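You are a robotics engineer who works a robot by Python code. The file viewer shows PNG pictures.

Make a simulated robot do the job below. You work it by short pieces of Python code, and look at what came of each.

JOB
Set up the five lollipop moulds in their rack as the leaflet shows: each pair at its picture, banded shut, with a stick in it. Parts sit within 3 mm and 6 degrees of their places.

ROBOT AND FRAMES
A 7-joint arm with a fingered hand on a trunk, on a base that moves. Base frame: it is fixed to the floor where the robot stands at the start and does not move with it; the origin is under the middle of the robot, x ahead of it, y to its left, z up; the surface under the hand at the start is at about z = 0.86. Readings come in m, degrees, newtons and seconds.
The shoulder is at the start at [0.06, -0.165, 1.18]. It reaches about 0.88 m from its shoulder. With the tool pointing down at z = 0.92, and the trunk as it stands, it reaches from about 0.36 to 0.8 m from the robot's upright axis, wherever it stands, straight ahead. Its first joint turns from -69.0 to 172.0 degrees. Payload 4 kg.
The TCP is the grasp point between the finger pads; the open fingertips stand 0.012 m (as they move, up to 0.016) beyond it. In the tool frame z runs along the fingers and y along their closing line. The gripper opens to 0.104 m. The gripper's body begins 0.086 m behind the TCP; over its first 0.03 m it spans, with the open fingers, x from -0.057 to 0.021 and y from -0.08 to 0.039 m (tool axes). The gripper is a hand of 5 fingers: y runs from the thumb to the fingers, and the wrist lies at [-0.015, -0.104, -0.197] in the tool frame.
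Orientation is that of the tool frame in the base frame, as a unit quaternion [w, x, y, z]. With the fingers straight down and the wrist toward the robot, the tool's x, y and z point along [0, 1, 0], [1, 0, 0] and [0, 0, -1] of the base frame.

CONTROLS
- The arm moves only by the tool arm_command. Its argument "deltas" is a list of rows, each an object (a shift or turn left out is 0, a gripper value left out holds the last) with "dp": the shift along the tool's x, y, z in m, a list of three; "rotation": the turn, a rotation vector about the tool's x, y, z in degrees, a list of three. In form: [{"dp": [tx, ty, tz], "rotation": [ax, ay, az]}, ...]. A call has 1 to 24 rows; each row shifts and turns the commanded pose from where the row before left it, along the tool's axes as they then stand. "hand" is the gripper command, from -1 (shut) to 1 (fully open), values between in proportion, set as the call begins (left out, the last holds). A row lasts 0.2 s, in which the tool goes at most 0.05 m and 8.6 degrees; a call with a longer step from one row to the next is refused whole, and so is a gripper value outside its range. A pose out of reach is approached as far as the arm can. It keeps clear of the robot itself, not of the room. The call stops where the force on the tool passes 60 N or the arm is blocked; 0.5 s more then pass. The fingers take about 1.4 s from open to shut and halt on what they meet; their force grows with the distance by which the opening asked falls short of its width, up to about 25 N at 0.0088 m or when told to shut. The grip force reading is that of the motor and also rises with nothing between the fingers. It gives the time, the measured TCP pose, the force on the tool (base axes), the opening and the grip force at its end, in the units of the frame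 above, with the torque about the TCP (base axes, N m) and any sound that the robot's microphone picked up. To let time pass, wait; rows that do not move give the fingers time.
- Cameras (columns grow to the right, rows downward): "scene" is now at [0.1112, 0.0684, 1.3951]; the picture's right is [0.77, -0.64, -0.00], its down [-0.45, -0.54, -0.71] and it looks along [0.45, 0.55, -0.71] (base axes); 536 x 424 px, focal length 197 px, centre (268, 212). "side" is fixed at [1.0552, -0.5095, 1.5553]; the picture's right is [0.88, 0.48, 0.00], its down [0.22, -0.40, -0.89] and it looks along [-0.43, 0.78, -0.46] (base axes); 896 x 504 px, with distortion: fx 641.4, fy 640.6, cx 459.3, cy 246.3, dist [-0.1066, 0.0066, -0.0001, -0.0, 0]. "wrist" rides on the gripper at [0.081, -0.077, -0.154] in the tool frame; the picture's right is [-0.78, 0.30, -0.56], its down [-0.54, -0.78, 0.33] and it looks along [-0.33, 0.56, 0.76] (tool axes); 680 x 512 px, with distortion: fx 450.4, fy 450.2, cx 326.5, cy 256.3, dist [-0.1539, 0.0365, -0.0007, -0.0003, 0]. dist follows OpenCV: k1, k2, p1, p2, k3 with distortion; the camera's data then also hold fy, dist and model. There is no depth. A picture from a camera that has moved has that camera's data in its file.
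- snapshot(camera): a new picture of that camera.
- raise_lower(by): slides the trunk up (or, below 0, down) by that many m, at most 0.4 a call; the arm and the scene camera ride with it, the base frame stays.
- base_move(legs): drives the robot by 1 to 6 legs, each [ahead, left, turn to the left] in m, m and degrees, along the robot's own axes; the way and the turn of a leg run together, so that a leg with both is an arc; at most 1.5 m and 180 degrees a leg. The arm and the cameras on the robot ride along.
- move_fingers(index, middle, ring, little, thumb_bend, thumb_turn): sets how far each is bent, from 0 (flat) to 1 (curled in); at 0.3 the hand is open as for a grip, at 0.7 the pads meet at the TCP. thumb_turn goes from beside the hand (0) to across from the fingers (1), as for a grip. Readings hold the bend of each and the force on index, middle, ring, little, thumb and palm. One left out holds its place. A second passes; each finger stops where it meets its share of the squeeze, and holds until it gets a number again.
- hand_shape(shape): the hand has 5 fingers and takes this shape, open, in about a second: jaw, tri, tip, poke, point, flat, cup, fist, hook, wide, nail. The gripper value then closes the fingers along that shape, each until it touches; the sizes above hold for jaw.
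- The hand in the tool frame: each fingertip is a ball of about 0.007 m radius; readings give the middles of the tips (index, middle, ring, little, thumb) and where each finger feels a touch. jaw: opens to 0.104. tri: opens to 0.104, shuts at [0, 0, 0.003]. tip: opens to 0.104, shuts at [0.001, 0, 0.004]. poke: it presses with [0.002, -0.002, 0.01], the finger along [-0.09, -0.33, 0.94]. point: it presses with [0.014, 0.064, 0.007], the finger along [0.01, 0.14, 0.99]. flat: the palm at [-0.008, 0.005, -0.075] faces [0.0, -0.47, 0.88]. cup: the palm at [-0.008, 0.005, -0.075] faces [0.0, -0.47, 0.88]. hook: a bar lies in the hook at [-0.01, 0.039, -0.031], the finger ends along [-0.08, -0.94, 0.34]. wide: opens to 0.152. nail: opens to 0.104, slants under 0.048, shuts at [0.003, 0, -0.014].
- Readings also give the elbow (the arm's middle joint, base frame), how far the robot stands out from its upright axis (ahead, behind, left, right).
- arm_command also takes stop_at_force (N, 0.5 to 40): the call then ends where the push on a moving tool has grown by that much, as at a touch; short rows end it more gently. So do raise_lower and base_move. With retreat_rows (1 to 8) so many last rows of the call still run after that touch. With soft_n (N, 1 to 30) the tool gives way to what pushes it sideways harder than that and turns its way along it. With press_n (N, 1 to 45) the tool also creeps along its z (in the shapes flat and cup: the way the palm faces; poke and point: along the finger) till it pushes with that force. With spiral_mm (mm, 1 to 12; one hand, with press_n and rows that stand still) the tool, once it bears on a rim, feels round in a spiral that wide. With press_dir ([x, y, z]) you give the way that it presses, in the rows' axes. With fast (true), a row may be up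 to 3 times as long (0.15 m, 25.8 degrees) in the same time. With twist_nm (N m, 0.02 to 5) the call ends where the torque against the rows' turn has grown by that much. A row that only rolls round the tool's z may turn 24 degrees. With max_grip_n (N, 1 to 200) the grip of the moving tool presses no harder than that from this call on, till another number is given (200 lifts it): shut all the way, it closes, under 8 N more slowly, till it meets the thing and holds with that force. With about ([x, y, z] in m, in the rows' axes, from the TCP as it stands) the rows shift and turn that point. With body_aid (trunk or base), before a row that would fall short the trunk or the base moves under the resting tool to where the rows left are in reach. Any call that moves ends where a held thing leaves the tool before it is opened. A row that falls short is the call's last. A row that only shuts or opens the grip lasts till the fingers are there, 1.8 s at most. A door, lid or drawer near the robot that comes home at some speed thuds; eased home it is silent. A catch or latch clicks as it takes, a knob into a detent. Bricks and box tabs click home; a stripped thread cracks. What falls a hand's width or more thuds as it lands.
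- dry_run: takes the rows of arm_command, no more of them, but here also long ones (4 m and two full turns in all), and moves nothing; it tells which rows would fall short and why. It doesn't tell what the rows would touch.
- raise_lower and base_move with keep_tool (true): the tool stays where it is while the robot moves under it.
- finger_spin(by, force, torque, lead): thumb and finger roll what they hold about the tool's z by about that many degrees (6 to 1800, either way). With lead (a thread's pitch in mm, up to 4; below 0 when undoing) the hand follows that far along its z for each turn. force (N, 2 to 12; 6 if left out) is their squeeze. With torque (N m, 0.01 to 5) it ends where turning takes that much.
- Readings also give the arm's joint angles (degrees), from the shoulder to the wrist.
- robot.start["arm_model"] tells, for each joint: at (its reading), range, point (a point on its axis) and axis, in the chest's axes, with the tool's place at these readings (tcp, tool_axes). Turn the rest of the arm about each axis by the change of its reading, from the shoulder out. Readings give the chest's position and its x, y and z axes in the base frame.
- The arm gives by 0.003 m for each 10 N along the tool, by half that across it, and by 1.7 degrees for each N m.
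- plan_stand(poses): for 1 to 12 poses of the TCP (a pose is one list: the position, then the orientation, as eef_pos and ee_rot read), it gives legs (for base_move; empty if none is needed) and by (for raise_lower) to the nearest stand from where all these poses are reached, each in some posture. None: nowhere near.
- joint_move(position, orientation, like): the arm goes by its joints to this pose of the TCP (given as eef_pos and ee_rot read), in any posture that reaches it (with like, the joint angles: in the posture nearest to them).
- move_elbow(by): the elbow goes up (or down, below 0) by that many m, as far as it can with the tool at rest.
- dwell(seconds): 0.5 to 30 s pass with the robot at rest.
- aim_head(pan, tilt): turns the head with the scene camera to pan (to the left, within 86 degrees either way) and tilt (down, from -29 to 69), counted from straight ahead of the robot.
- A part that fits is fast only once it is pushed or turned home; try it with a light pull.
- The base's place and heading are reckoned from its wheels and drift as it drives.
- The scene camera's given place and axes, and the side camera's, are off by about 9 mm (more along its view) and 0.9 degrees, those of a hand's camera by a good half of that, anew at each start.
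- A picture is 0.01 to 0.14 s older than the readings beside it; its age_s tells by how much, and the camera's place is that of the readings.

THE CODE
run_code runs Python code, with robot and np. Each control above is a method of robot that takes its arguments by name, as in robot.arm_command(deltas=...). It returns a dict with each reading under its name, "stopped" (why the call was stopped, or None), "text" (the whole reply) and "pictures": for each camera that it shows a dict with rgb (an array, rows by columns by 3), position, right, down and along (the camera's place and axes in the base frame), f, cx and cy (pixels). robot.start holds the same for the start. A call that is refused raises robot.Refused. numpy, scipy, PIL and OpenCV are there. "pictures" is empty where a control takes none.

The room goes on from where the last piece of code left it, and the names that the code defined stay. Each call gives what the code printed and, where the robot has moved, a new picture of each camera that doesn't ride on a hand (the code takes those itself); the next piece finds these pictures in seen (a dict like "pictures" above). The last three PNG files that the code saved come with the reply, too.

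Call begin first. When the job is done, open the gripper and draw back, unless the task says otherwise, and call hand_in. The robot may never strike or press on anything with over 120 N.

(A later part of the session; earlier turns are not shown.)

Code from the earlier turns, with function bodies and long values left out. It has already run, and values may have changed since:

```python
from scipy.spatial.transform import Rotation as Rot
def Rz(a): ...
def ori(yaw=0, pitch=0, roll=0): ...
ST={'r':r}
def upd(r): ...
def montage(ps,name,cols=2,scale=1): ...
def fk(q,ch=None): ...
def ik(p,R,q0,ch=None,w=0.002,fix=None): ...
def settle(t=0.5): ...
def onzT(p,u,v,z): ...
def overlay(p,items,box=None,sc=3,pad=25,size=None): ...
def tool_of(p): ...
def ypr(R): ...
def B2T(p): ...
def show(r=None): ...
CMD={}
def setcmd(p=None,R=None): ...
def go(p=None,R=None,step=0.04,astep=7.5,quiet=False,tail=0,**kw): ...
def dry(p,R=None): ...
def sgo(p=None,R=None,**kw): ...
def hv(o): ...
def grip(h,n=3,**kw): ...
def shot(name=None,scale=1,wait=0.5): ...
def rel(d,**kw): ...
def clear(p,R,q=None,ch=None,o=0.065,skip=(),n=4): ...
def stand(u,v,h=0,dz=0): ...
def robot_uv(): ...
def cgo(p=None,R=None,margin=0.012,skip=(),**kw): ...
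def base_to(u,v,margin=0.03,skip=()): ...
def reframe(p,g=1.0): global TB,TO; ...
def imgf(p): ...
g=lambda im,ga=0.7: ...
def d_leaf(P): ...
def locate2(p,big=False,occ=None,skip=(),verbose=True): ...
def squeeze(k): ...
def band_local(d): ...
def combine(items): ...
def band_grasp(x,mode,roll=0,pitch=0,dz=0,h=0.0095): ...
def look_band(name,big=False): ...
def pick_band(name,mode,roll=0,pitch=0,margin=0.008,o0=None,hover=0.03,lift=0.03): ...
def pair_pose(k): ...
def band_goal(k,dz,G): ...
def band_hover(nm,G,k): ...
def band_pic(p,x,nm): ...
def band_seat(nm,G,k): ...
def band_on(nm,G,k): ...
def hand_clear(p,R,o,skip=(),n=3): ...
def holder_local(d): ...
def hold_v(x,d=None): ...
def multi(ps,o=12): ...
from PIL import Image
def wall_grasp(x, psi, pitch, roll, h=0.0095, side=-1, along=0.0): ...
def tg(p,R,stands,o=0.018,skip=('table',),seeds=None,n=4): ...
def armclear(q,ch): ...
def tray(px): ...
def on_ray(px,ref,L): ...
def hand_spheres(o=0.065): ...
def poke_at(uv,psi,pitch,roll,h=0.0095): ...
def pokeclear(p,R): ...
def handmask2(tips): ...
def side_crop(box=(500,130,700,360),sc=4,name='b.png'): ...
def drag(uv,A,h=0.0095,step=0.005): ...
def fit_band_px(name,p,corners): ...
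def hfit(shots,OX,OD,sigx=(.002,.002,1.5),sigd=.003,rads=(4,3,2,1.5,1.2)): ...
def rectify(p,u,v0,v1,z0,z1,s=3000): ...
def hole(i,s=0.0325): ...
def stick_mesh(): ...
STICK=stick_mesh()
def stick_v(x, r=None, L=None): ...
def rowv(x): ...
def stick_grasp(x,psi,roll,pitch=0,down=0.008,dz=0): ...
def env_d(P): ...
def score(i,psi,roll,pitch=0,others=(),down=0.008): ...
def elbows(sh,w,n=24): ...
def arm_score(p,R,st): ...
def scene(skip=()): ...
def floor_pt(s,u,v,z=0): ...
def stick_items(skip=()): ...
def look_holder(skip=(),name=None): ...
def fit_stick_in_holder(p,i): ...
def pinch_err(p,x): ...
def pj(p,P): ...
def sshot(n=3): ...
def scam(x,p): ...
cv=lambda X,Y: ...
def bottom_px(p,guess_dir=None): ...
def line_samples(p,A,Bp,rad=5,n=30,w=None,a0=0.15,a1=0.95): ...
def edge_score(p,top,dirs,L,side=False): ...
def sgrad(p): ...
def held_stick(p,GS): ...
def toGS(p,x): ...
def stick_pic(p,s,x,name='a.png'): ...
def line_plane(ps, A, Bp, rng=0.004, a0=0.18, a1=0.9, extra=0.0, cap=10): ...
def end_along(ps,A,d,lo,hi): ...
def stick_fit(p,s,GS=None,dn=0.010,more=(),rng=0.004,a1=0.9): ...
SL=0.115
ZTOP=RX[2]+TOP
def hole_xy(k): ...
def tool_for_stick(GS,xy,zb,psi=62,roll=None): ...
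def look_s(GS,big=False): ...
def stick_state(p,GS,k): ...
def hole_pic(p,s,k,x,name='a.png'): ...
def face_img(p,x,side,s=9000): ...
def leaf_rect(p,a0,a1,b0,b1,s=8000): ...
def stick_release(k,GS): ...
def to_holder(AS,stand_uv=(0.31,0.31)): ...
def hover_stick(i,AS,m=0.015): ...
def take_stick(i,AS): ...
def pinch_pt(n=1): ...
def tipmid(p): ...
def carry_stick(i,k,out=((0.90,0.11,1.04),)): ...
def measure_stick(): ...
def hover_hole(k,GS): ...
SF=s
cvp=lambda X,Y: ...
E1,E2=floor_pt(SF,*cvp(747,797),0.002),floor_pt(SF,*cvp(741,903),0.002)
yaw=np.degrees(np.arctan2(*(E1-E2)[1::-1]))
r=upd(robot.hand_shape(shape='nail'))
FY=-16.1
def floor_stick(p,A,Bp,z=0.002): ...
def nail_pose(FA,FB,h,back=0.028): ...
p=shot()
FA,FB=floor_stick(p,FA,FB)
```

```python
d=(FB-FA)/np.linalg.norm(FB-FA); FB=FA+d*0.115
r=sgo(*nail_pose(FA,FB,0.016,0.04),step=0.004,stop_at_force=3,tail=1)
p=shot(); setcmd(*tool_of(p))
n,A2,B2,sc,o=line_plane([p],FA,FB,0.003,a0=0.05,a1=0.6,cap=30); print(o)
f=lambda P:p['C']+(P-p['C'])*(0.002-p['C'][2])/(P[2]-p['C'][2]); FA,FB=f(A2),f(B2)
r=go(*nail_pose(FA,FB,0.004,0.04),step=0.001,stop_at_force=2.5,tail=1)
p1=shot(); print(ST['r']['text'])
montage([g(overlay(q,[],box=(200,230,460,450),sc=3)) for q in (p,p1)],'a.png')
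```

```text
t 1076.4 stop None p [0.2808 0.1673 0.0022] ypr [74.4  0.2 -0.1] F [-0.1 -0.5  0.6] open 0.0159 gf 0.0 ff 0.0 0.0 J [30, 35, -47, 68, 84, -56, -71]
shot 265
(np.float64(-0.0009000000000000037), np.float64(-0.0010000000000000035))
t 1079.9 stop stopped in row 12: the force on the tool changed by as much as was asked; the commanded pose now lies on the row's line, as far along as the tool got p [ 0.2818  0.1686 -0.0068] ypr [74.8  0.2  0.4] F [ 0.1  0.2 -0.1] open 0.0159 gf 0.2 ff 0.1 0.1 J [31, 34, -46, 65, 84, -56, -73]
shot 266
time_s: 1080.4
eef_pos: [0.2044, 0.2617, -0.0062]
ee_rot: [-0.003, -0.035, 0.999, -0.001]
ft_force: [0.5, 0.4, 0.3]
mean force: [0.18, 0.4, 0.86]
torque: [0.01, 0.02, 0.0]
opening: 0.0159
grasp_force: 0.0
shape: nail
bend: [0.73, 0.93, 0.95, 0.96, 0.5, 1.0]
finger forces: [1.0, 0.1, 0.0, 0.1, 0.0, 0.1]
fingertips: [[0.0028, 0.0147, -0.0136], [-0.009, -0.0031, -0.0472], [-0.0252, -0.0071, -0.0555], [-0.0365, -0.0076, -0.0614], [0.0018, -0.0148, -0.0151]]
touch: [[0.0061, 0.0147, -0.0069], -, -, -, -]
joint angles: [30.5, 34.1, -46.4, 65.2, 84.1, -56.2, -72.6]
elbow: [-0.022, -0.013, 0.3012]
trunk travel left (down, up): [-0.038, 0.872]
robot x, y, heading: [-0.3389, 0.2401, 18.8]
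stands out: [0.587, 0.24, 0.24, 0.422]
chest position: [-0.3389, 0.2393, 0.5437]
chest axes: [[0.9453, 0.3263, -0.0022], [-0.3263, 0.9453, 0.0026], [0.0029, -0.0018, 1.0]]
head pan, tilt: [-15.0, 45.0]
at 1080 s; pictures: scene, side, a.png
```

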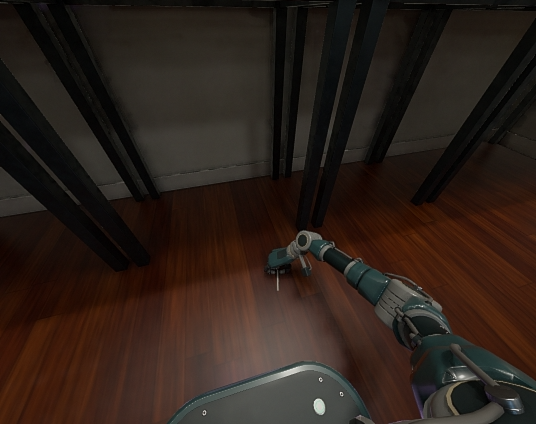

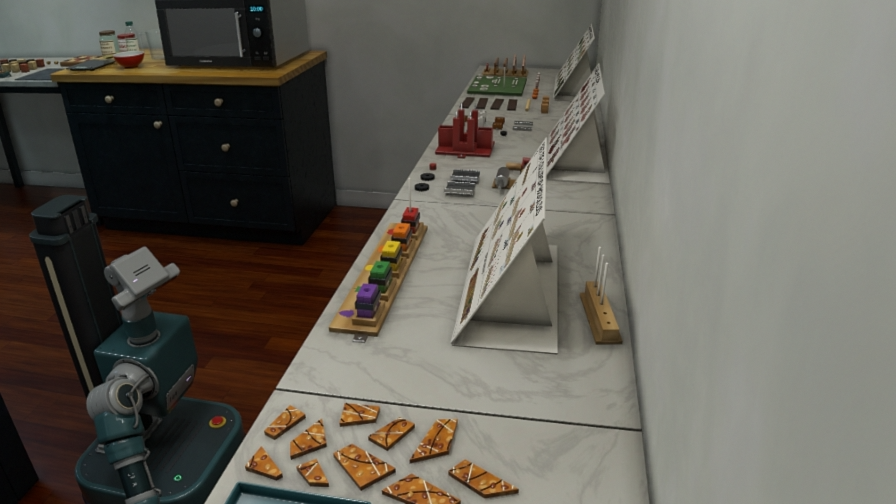

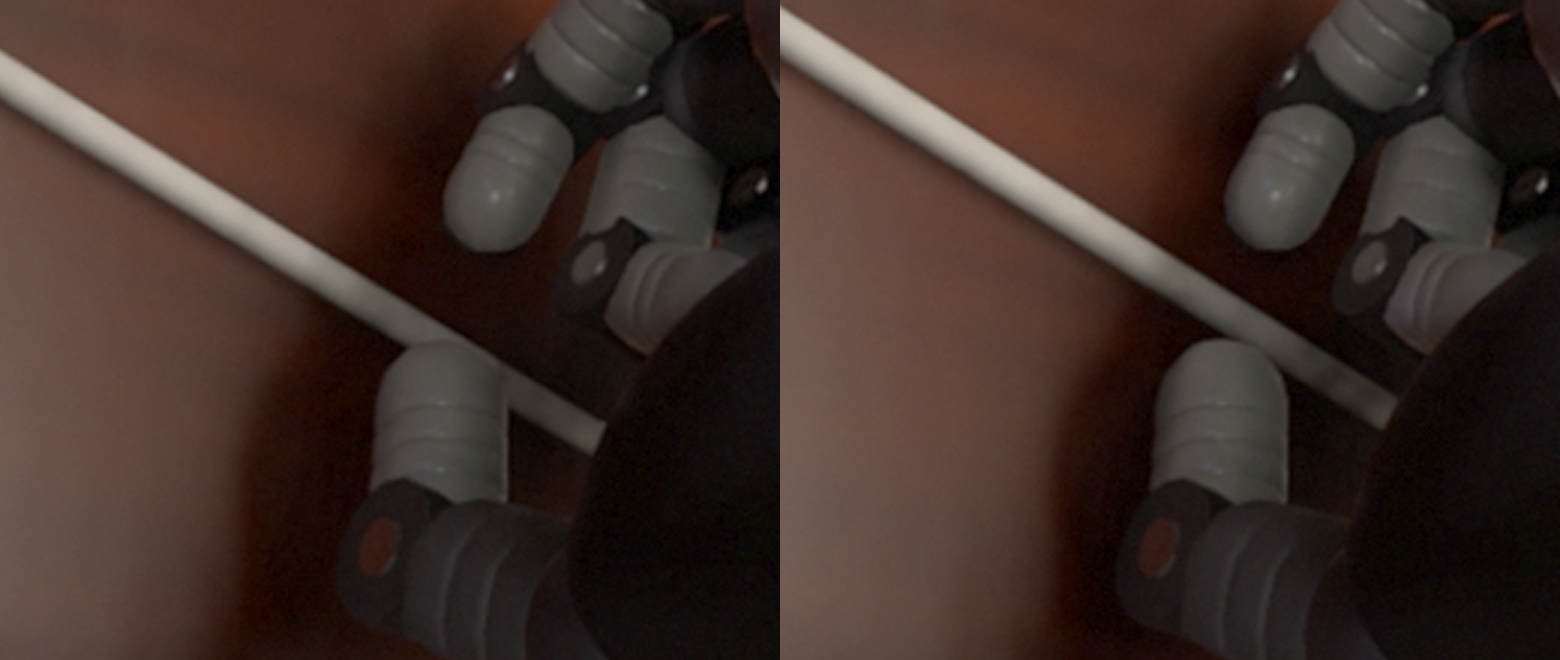

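```python
m=np.array([0.0023,0,-0.0143]); t,R=CMD['p'],CMD['R']; R2=R@Rot.from_euler('x',-2.3,degrees=True).as_matrix()
go(t+R@m-R2@m+[0,0,0.0003],R2,quiet=True,stop_at_force=4)
r=upd(robot.arm_command(deltas=[{}]*5,press_n=3)); show(r); print(r.get('touch'),r.get('mean force'))
r=upd(robot.arm_command(deltas=[{}]*6,hand=-1,max_grip_n=5,press_n=3)); show(r); print(r.get('touch'),r['fingertips'][0],r['fingertips'][4],r.get('mean force')); setcmd()
p0=shot(wait=0)
r=rel([0,0,0.024],step=0.008); print(r.get('touch'))
p1=shot(); settle(2.0); show(); print(ST['r'].get('touch')); p2=shot(wait=0)
montage([g(overlay(q,[],box=(100,180,460,450),sc=1.8)) for q in (p0,p1,p2)],'a.png',cols=3)
```

```text
t 1083.0 stop None p [ 0.2814  0.1687 -0.0074] ypr [74.6 -2.3  0.4] F [-1.  -0.2  2.5] open 0.0161 gf 0.0 ff 0.1 4.9 J [30, 34, -45, 64, 87, -56, -76]
[None, None, None, None, [0.0005, -0.0169, -0.0077]] [-0.84, -0.52, 2.5]
t 1084.9 stop None p [ 0.2814  0.1689 -0.0073] ypr [74.8 -2.5  0.6] F [0.2 0.5 2.8] open 0.0002 gf 4.9 ff 9.2 6.2 J [30, 34, -45, 64, 87, -56, -76]
[[0.0028, 0.0014, -0.008], None, None, None, [0.0022, -0.0051, -0.0114]] [0.0044, 0.0046, -0.0139] [0.0017, -0.0101, -0.015] [-0.02, 0.52, 2.82]
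shot 267
t 1086.2 stop None p [0.2818 0.1683 0.0161] ypr [74.8 -2.5  0.5] F [0.  0.4 0.9] open 0.0001 gf 5.3 ff 3.8 4.0 J [30, 36, -44, 69, 86, -58, -72]
[[0.0007, -0.0007, -0.0091], None, None, None, [0.0017, -0.0052, -0.0099]]
shot 268
t 1088.7 stop None p [0.2818 0.1684 0.0162] ypr [74.8 -2.5  0.5] F [-0.   0.2 -0.1] open 0.0001 gf 5.4 ff 3.6 3.9 J [30, 36, -44, 69, 86, -58, -72]
[[0.0007, -0.0007, -0.0089], None, None, None, [0.0007, -0.0049, -0.0093]]
shot 269
at 1089 s; pictures: scene, side, a.png
```

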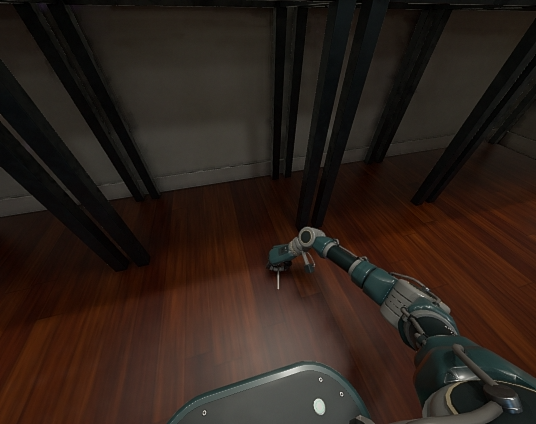

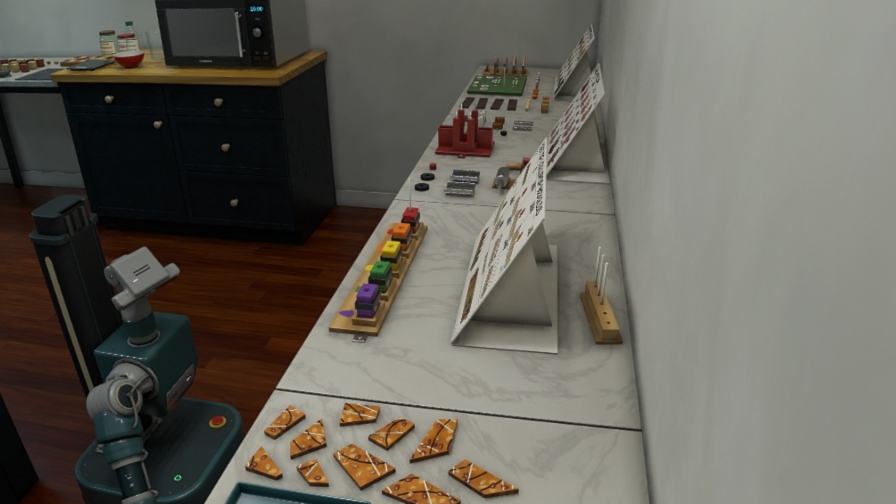

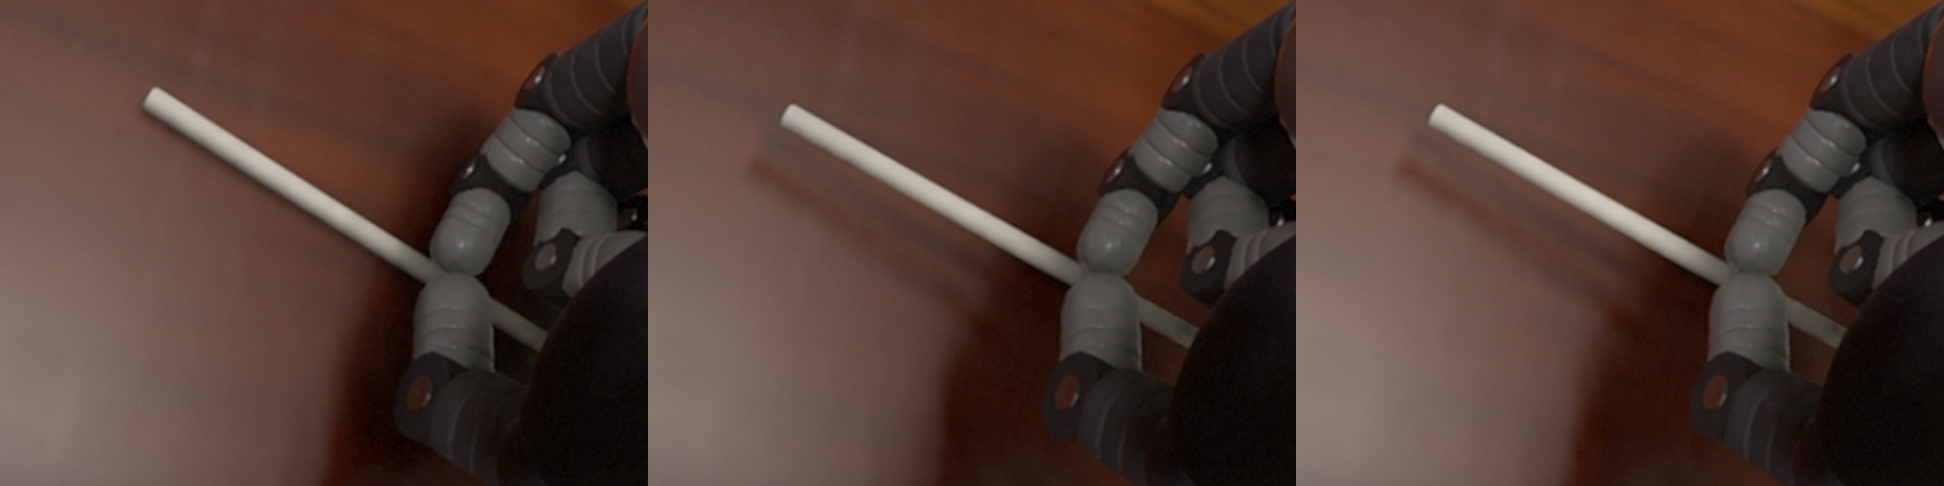

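```python
t,R=CMD['p'].copy(),CMD['R'].copy()
for _ in range(2):
    go(t+[-0.03,0.02,0.01],Rz(np.radians(-20))@R,step=0.01,astep=4,quiet=True)
    go(t,R,step=0.01,astep=4,quiet=True)
    go(t+[0.0,-0.03,0.01],Rz(np.radians(15))@R,step=0.01,astep=4,quiet=True)
    go(t,R,step=0.01,astep=4); print(ST['r'].get('touch'))
p3=shot()
a=overlay(p2,[],box=(150,210,460,410),sc=2.5); b=overlay(p3,[],box=(150,210,460,410),sc=2.5)
Image.fromarray(np.hstack([g(b),np.dstack([g(a)[...,1],g(b)[...,1],g(b)[...,1]])])).save('a.png')
```

```text
t 1094.2 stop None p [0.2805 0.1674 0.0163] ypr [74.8 -2.2  0.4] F [ 0.4 -0.   0.2] open 0.0001 gf 4.6 ff 3.7 4.2 J [31, 37, -46, 69, 87, -57, -72]
[[0.0009, -0.0013, -0.0088], None, None, None, [0.001, -0.0053, -0.0111]]
t 1100.2 stop None p [0.2818 0.1678 0.0139] ypr [74.8 -2.3  0.4] F [-0.7  0.7 -0.1] open 0.0001 gf 5.8 ff 3.7 4.3 J [31, 37, -48, 68, 88, -56, -72]
[[0.0016, -0.0013, -0.009], None, None, None, [0.0015, -0.0052, -0.0087]]
shot 270
at 1101 s; pictures: scene, side, a.png
```

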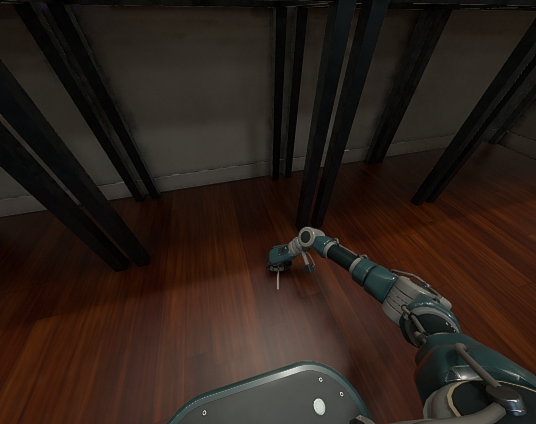

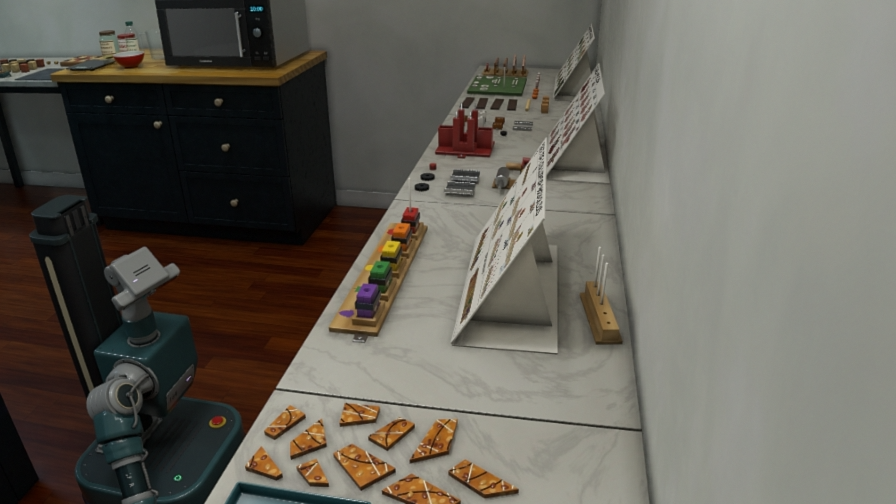

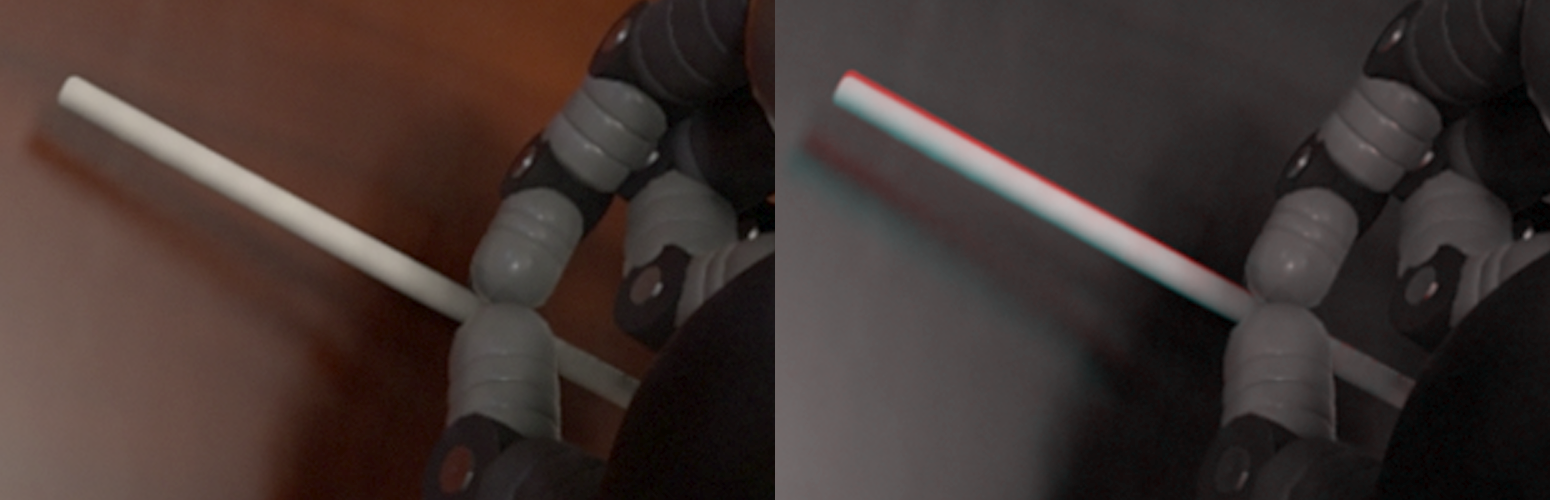

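```python
sgo([0.27,0.17,0.08],ori(70,0,-20),step=0.02,astep=5)
sgo([0.28,0.18,0.16],ori(62,0,-60),step=0.02,astep=5)
print(dry([0.28,0.18,0.17],ori(62,0,-90)))
sgo([0.28,0.18,0.17],ori(62,0,-90),step=0.02,astep=5); print(ST['r'].get('touch'),B2T(np.array(ST['r']['elbow'])))
p4=shot()
a=overlay(p3,[],box=(150,210,460,410),sc=2.5); b=overlay(p4,[],box=(150,210,460,410),sc=2.5)
Image.fromarray(np.hstack([g(b),np.dstack([g(a)[...,1],g(b)[...,1],g(b)[...,1]])])).save('a.png')
```

```text
t 1102.0 stop None p [0.2683 0.1691 0.0782] ypr [ 69.8  -0.  -20.5] F [-0.4  0.3  0.1] open 0.0001 gf 5.1 ff 3.7 4.3 J [22, 49, -47, 99, 58, -41, -44]
t 1104.3 stop None p [0.2785 0.1794 0.1587] ypr [ 62.    0.3 -60.2] F [-0.4  0.6  0.4] open 0.0001 gf 5.3 ff 3.7 4.6 J [0, 36, -32, 117, -12, -38, -24]
every row is in reach
fingertips at the last pose, as now bent (base frame): [[0.185, 0.28, 0.165], [0.141, 0.28, 0.178], [0.133, 0.278, 0.194], [0.127, 0.278, 0.206], [0.181, 0.266, 0.167]]
t 1106.3 stop None p [0.2791 0.1813 0.1687] ypr [ 62.    0.2 -90.3] F [0.2 1.2 0.2] open 0.0001 gf 4.6 ff 3.6 4.7 J [-9, 28, -30, 106, -85, -26, 15]
[[-0.0003, -0.0008, -0.0086], None, None, None, [0.0003, -0.0057, -0.0092]] [-0.2144  0.0134  0.2383]
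shot 271
at 1107 s; pictures: scene, side, a.png
```

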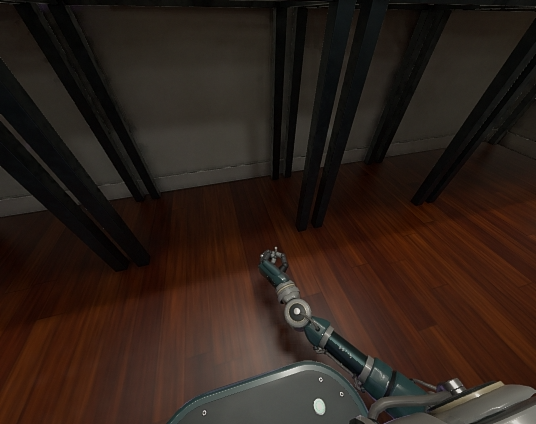

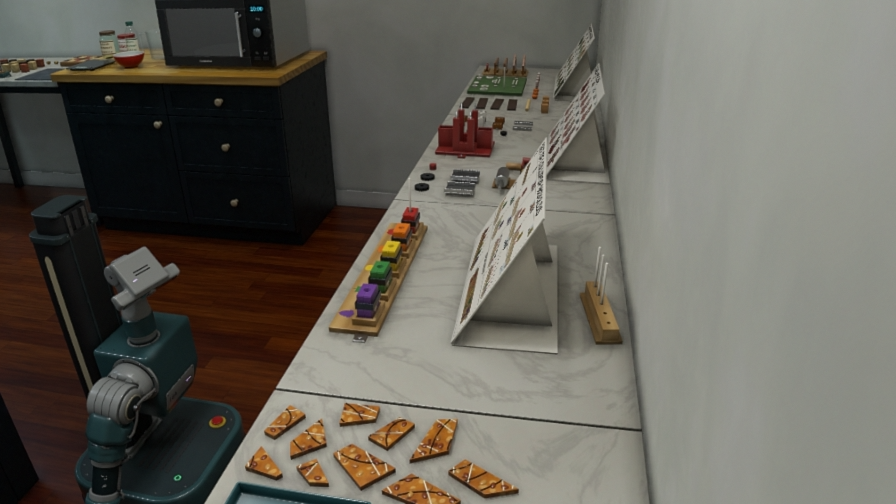

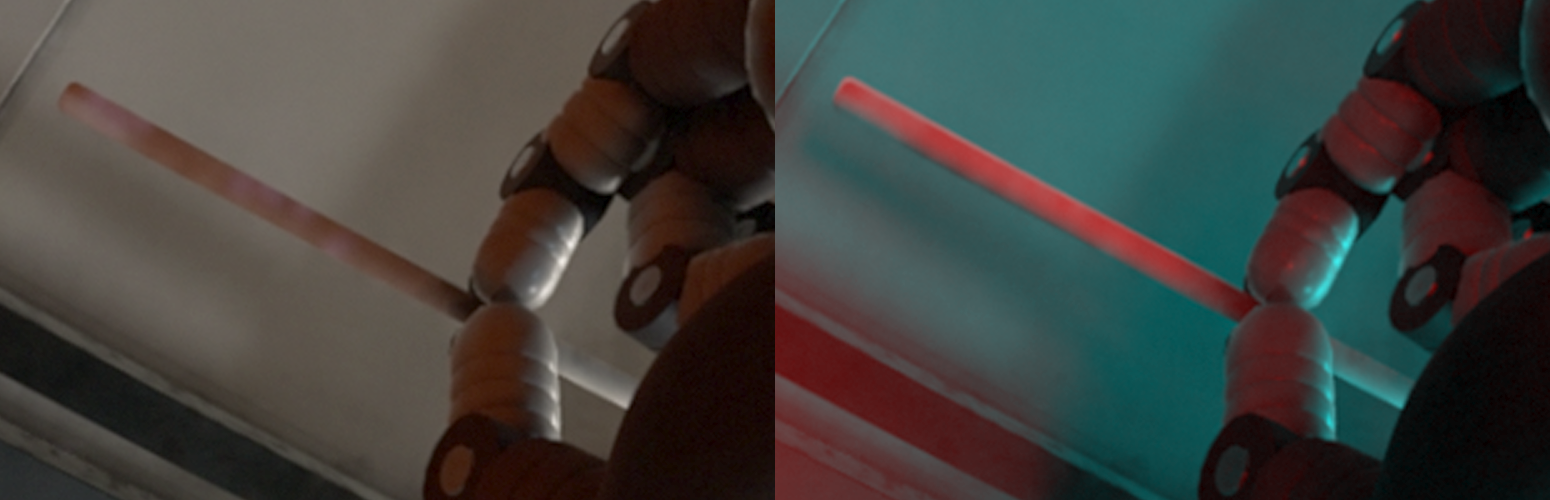

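```python
for by in (0.4,0.4,0.065):
    r=upd(robot.raise_lower(by=by)); 
    if r['stopped'] or 'touch' not in r: print(r['text']); raise RuntimeError
settle(0.5); setcmd(); show(); print(ST['r'].get('touch'))
upd(robot.aim_head(pan=-15,tilt=55))
base_to(-0.13,0.37,margin=0.025)
def stick_fit(p,s,GS=None,dn=0.010,more=(),rng=0.004,a1=0.9):
    t,R=tool_of(p); mid=tipmid(p)
    if GS is None:
        A_=np.radians(np.arange(-12,12.1,0.5)); dirs=np.array([[np.tan(a),np.tan(b),-1] for a in A_ for b in A_]); dirs/=np.linalg.norm(dirs,axis=1)[:,None]
        sw=edge_score(p,mid,dirs,SL-dn); top=np.argsort(-sw)[:300]; sc=sw[top]+edge_score(s,mid,dirs[top],SL-dn,True)
        d=dirs[top[sc.argmax()]]; A=mid-d*dn
    else: A=t+R@GS[0]; d=R@GS[1]
    Bp=A+d*SL; ps=[p]+list(more); a0=(dn+0.012)/SL
    nw,A2,B2,scw,ow=line_plane(ps,A,Bp,rng,a0=a0,a1=a1)
    ns,A3,B3,scs,os_=line_plane([s],A2,B2,rng,a0=a0+0.06,a1=a1+0.05,extra=0.0004,cap=30)
    d=np.cross(nw,ns); d/=np.linalg.norm(d); d*=-np.sign(d[2])
    c=mid-nw*((mid-p['C'])@nw); off=(c-s['C'])@ns
    sj,cor,e=end_along(ps,c,d,SL-dn-0.007,SL-dn+0.007); Lb=sj-cor
    top=c+d*(Lb-SL); GS=(R.T@(top-t),R.T@d)
    print('  scores %.1f %.1f'%(scw,scs),'offs',np.round(ow,4),np.round(os_,4),'tilt u,v',np.degrees(np.arcsin(d[:2])).round(2),'pinch off wrist %.1f side %.1f'%((mid-p['C'])@nw*1000,off*1000),'below pinch %.1f (e %.0f)'%(Lb*1000,e))
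    return GS,held_stick(p,GS)
def stick_pic(p,s,x,name='a.png'):
    it=[(STICK,stick_v(x[:6]))]; c=pj(s,x[:3]+[0,0,-0.07])[0].astype(int)
    a=g(overlay(p,it,box=(60,215,420,395),sc=3.2)); b=g(overlay(s,[],box=(c[0]-25,c[1]-48,c[0]+25,c[1]+48),sc=6)); b2=g(overlay(s,it,box=(c[0]-25,c[1]-48,c[0]+25,c[1]+48),sc=6))
    Image.fromarray(np.hstack([a[:576],b[:576],b2[:576]])).save(name)
p=shot(); p['pinch']=np.array([0.001,-0.003,-0.0093]); locate2(p,big=True); reframe(p); s=sshot()
GS,x=stick_fit(p,s,dn=0.04); stick_pic(p,s,x,'b.png'); print(GS,ST['r'].get('touch'))
Image.fromarray(g(overlay(p,[scene()],box=(0,0,680,512),sc=1.4))).save('a.png')
```

```text
t 1119.4 stop None p [0.2791 0.1784 1.0337] ypr [ 62.    0.2 -90.3] F [-0.1 -0.3  0.2] open 0.0001 gf 5.3 ff 4.1 5.1 J [-9, 28, -30, 106, -86, -26, 15]
[[0.0005, -0.0003, -0.0091], None, None, None, [0.0008, -0.0052, -0.0092]]
  base clear (0.116, 'grn2', 'itip')
t 1123.3 stop None p [0.389  0.2232 1.0337] ypr [ 62.    0.1 -90.5] F [ 0.3 -0.1  0.2] open 0.0001 gf 5.7 ff 4.0 5.1 J [-9, 28, -30, 106, -86, -26, 16]
  robot [-0.1292  0.3689 -0.4635]
shot 272
  loc n 801 inl 0.76 med 0.27 d [ 3.13  0.22 -0.01] [ 0.03 -0.03  0.  ] tool [0.3926 0.224  1.0338] [ 61.99   0.1  -90.54]
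  scores 25.6 87.3 offs [-0.0001 -0.0003] [ 0.0006 -0.    ] tilt u,v [11.31 -4.03] pinch off wrist 0.2 side -0.4 below pinch 81.2 (e 152)
(array([-0.0321, -0.0042, -0.0159]), array([0.9799, 0.0318, 0.1969])) [[0.0018, -0.0006, -0.0094], None, None, None, [0.0014, -0.0051, -0.0089]]
at 1124 s; pictures: scene, side, b.png, a.png
```

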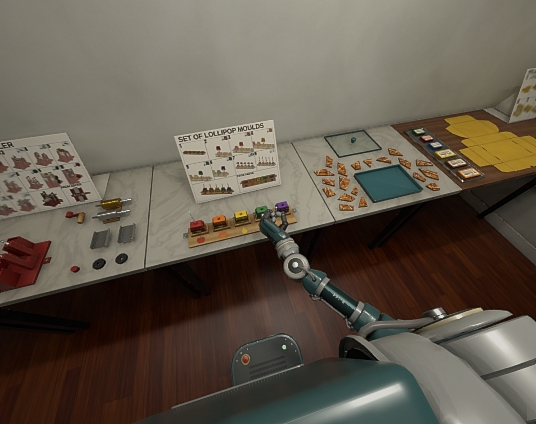

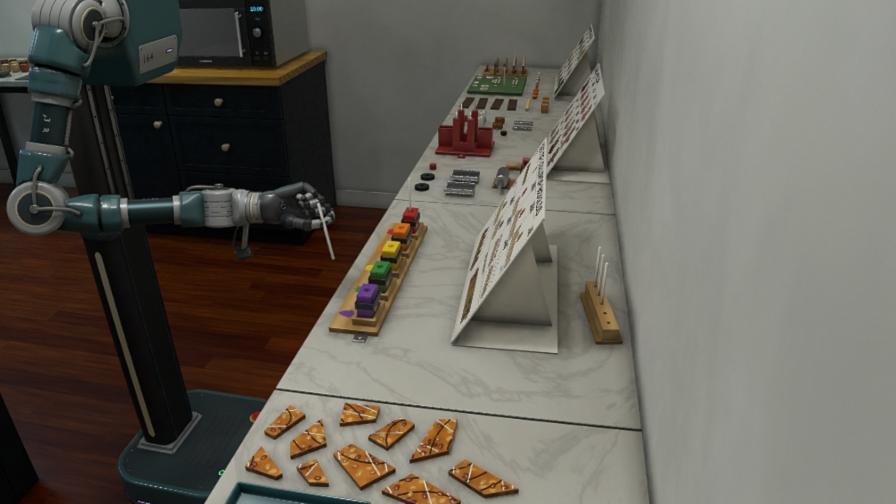

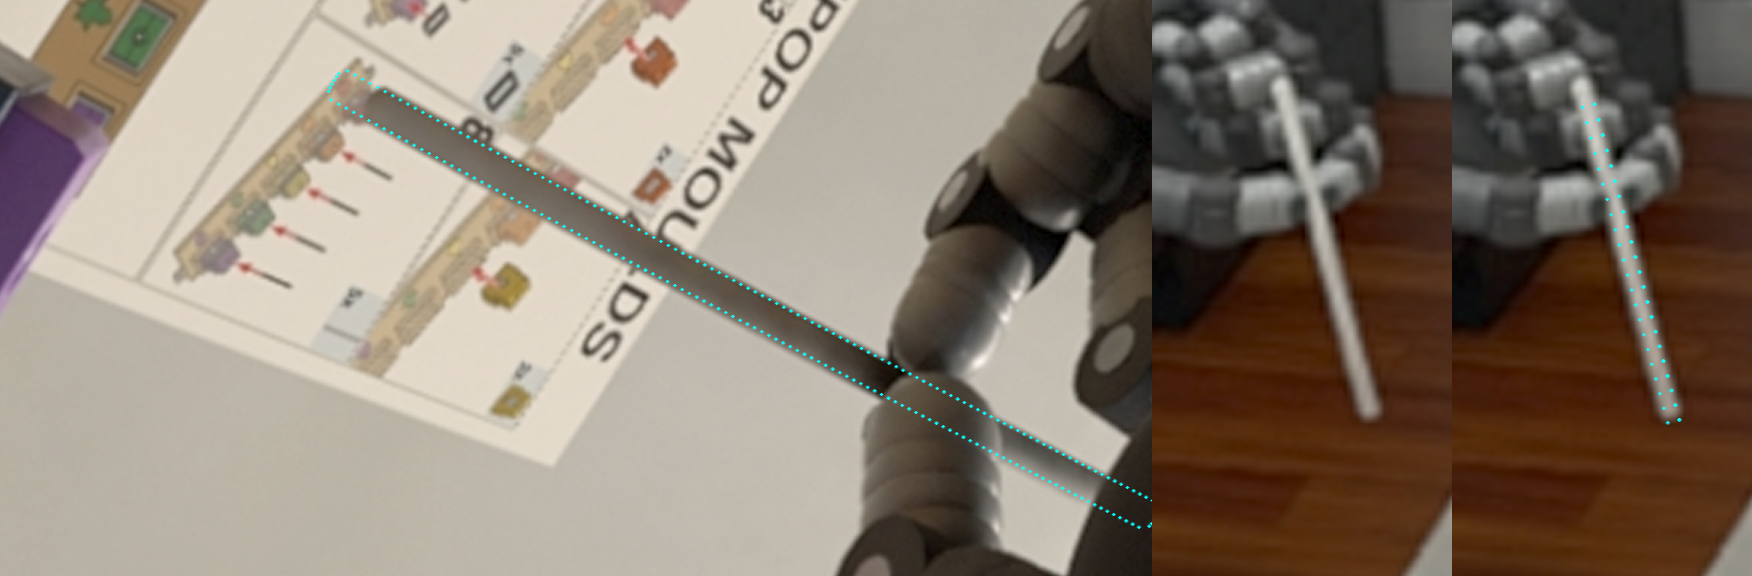

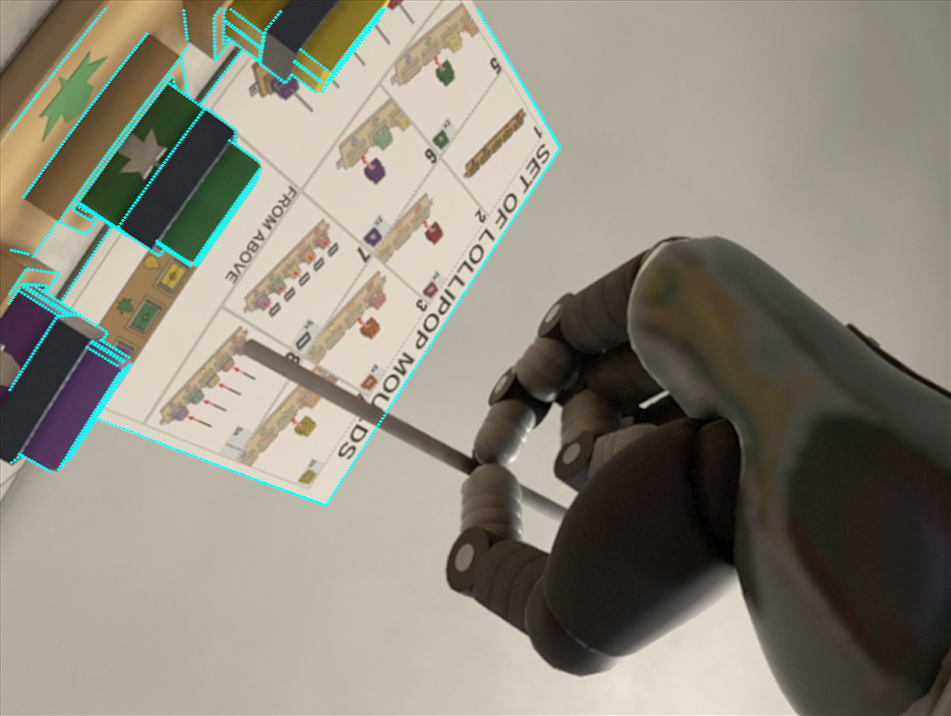

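```python
PIN=np.array([0.001,-0.003,-0.0093])
GS=(GS[0]-GS[1]*(0.0812-0.076),GS[1]); k=1; h=hole_xy(k)
pp,RR=tool_for_stick(GS,h,ZTOP+0.03,psi=65); print(pp,ypr(RR))
cgo([0.40,0.23,1.05],RR,step=0.02,astep=4,margin=0.02)
u0,v0,_=robot_uv(); base_to(u0+0.045,v0+pp[1]-0.23-0.005,margin=0.02)
cgo(pp,RR,step=0.015,margin=0.012,stop_at_force=3)
p=look_s(GS,big=True); p['pinch']=PIN; s=sshot(); stick_state(p,GS,k)
GS2,x=stick_fit(p,s,GS,dn=0.039,rng=0.003); stick_state(p,GS2,k); stick_pic(p,s,x,'b.png'); print(ST['r'].get('touch'))
Image.fromarray(g(overlay(p,[scene()],box=(0,0,680,512),sc=1.4))).save('a.png')
```

```text
[0.4881 0.4336 1.0352] [ 65.       1.8206 -78.6388]
  clear ((0.118, 'grn2', 'itip'), np.float64(0.5))
t 1125.8 stop None p [0.4002 0.2305 1.0498] ypr [ 65.    1.8 -78.6] F [-0.4 -0.3 -0.2] open 0.0001 gf 5.4 ff 4.0 5.0 J [-2, 36, -36, 114, -43, -31, -11]
  base clear (0.066, 'p0', 'ipip')
t 1128.9 stop None p [0.4445 0.4306 1.0504] ypr [ 65.    1.8 -78.6] F [-0.1  0.2 -0.4] open 0.0001 gf 4.7 ff 4.0 5.0 J [-2, 36, -36, 114, -44, -31, -11]
  robot [-0.0794  0.5685 -0.1599]
  clear ((0.03, 'p0', 'iprox'), np.float64(1.0))
t 1131.2 stop None p [0.4887 0.4345 1.0342] ypr [ 65.    1.8 -78.6] F [ 0.3 -0.4  0.7] open 0.0001 gf 4.8 ff 4.1 5.1 J [4, 33, -37, 106, -42, -28, -11]
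shot 273
  loc n 565 inl 0.78 med 0.33 d [-1.17 -2.86 -0.36] [-0.07 -0.09 -0.03] tool [0.4881 0.4319 1.0349] [ 65.02   1.83 -78.75]
  tip-hole [ 0.16 -1.75 29.61] tilt [ 0.1  -0.06]
  scores 23.7 48.2 offs [-0.0005  0.0004] [ 0.0011 -0.0012] tilt u,v [1.27 0.42] pinch off wrist 0.4 side -0.3 below pinch 76.7 (e 187)
  tip-hole [ 1.73 -1.31 28.92] tilt [1.27 0.42]
[[0.0013, -0.0015, -0.0088], None, None, None, [0.0004, -0.0054, -0.0097]]
at 1132 s; pictures: scene, side, b.png, a.png
```

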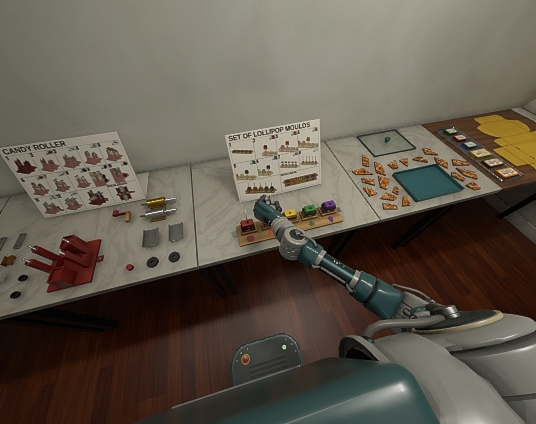

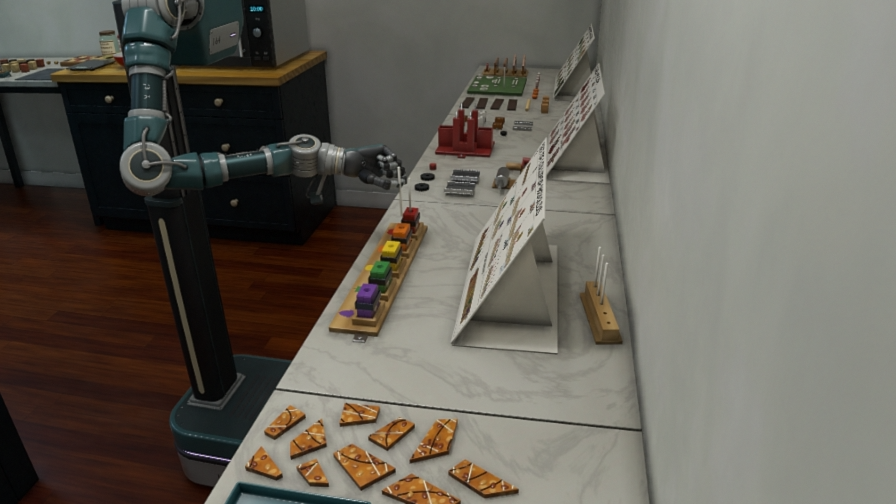

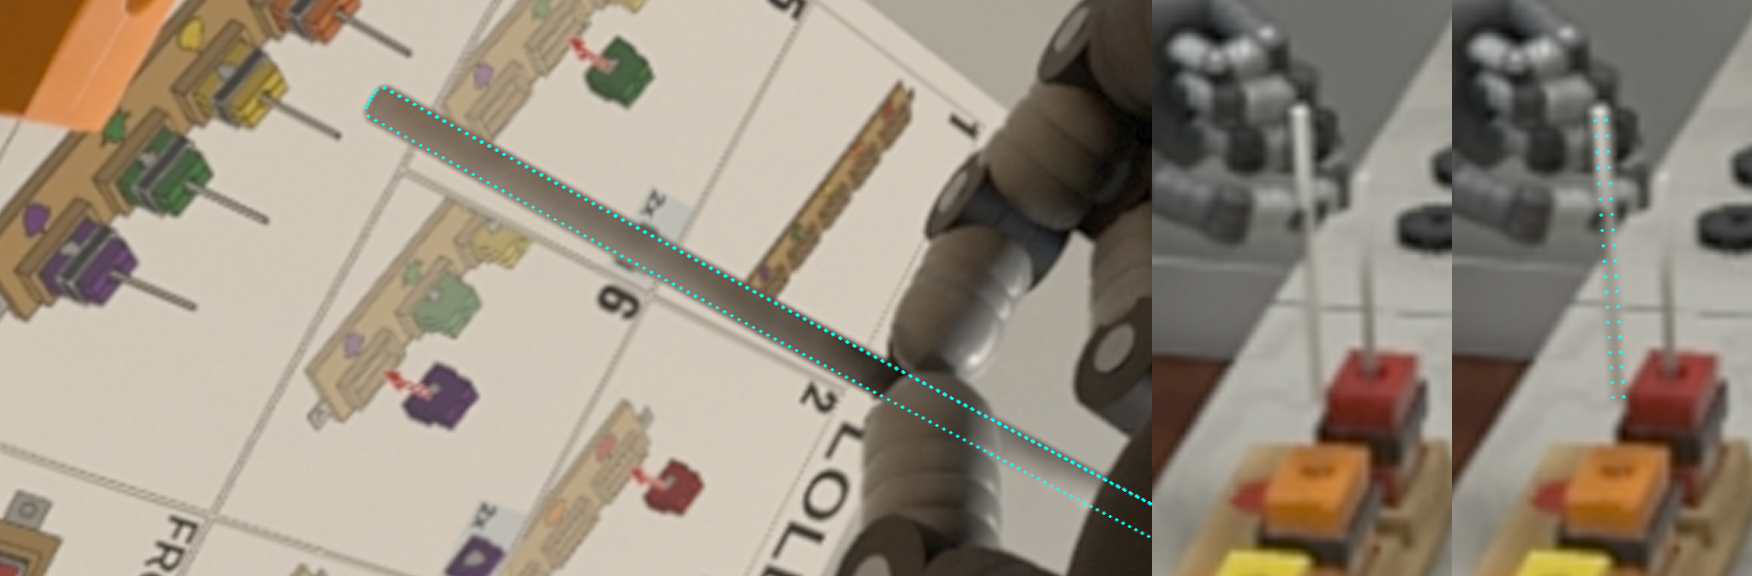

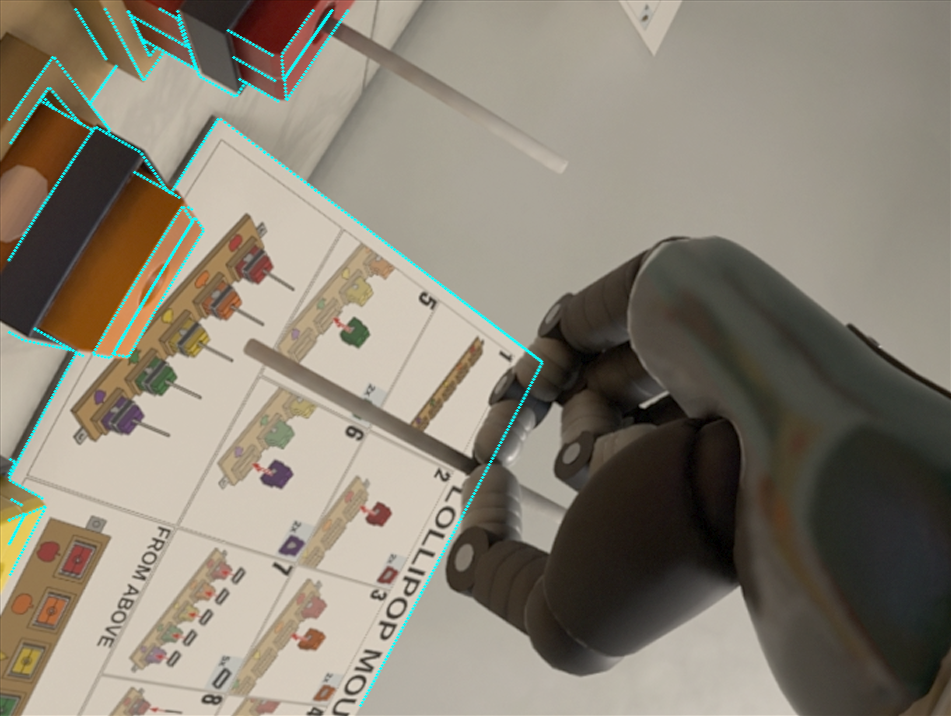

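```python
dd=GS[1]+GS2[1]; GS=((GS[0]+GS2[0])/2,dd/np.linalg.norm(dd))
go(*tool_for_stick(GS,h,ZTOP+0.004,psi=65),step=0.004,stop_at_force=2.5,tail=1)
p=look_s(GS); p['pinch']=PIN; s=sshot(); e=stick_state(p,GS,k); hole_pic(p,s,k,held_stick(p,GS))
print(clear(*tool_for_stick(GS,h,ZTOP-0.033,psi=65),np.array(ST['r']['joint angles']),None,0.02))
```

```text
t 1133.7 stop None p [0.4868 0.4324 1.0102] ypr [ 65.3   2.6 -78.1] F [ 0.2 -0.4 -0.5] open 0.0001 gf 5.2 ff 3.9 4.9 J [3, 30, -35, 102, -46, -24, -10]
shot 274
  loc n 787 inl 0.73 med 0.34 d [ 0.95  0.97 -1.2 ] [ 0.05 -0.12 -0.18] tool [0.4877 0.4335 1.0093] [ 65.     2.44 -78.25]
  tip-hole [-0.42 -0.41  3.85] tilt [-0.03 -0.16]
[(0.022, 'p0', 'iprox'), (0.033, 'or1', 'itip'), (0.034, 'or2', 'ttip'), (0.037, 'red1', 'iprox')]
at 1134 s; pictures: scene, side, a.png
```

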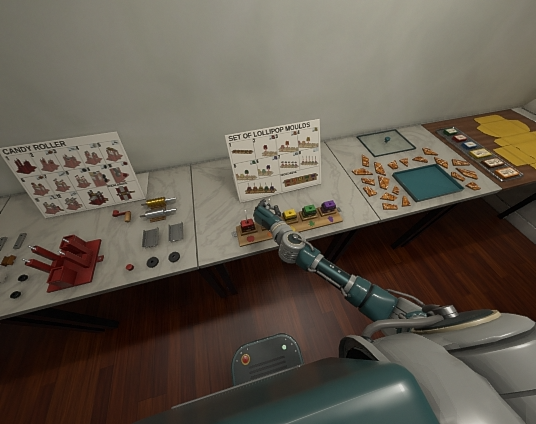

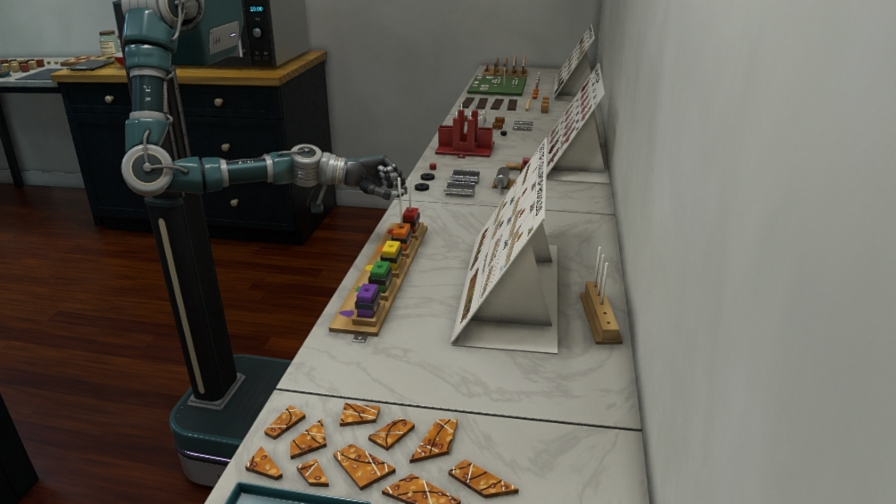

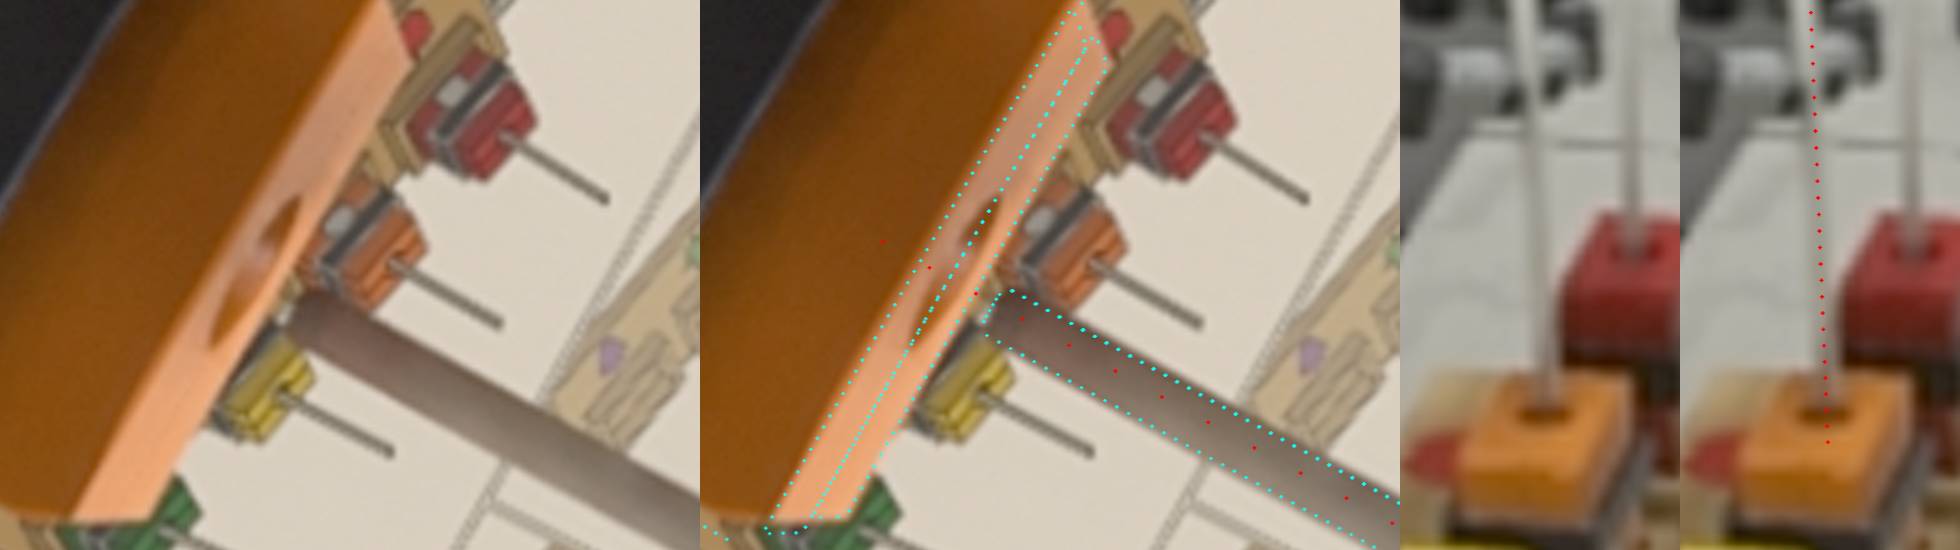

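```python
rel([0.0003,0.0011,-0.001],quiet=True)
r=rel([0.0005,0,-0.020],step=0.001,stop_at_force=2.5,tail=1)
p=look_s(GS); stick_state(p,GS,k)
if not r['stopped']:
    r=go(*tool_for_stick(GS,h+[0.0005,0.0008],ZTOP-0.034,psi=65),step=0.001,stop_at_force=2.2,tail=2)
    p=look_s(GS); stick_state(p,GS,k)
s=sshot(); hole_pic(p,s,k,held_stick(p,GS),'a.png'); print(ST['r'].get('mean force'),ST['r'].get('touch'))
```

```text
t 1139.4 stop None p [0.4877 0.4344 0.9888] ypr [ 65.3   2.6 -78.1] F [-0.3 -0.3 -0.9] open 0.0001 gf 4.9 ff 4.2 5.0 J [1, 26, -33, 98, -52, -21, -7]
shot 275
  loc n 869 inl 0.72 med 0.35 d [1.01 1.3  0.06] [ 0.08 -0.11 -0.13] tool [0.4883 0.4357 0.989 ] [ 64.98   2.45 -78.23]
  tip-hole [  0.13   1.78 -16.53] tilt [-0.05 -0.16]
t 1144.4 stop stopped in row 20: the force on the tool changed by as much as was asked; the commanded pose now lies on the row's line, as far along as the tool got p [0.4886 0.4345 0.9731] ypr [ 65.3   2.6 -78.1] F [-0.5 -0.2  1.9] open 0.0001 gf 5.3 ff 4.4 5.3 J [0, 24, -30, 94, -57, -18, -5]
shot 276
  loc n 779 inl 0.83 med 0.30 d [ 1.13  0.71 -0.78] [ 0.11 -0.15 -0.09] tool [0.4893 0.4356 0.9731] [ 65.03   2.39 -78.24]
  tip-hole [  1.17   1.8  -32.42] tilt [-0.02 -0.1 ]
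[0.26, -0.17, -0.18] [[0.0004, 0.0001, -0.0085], None, None, None, [0.0008, -0.0059, -0.009]]
at 1145 s; pictures: scene, side, a.png
```

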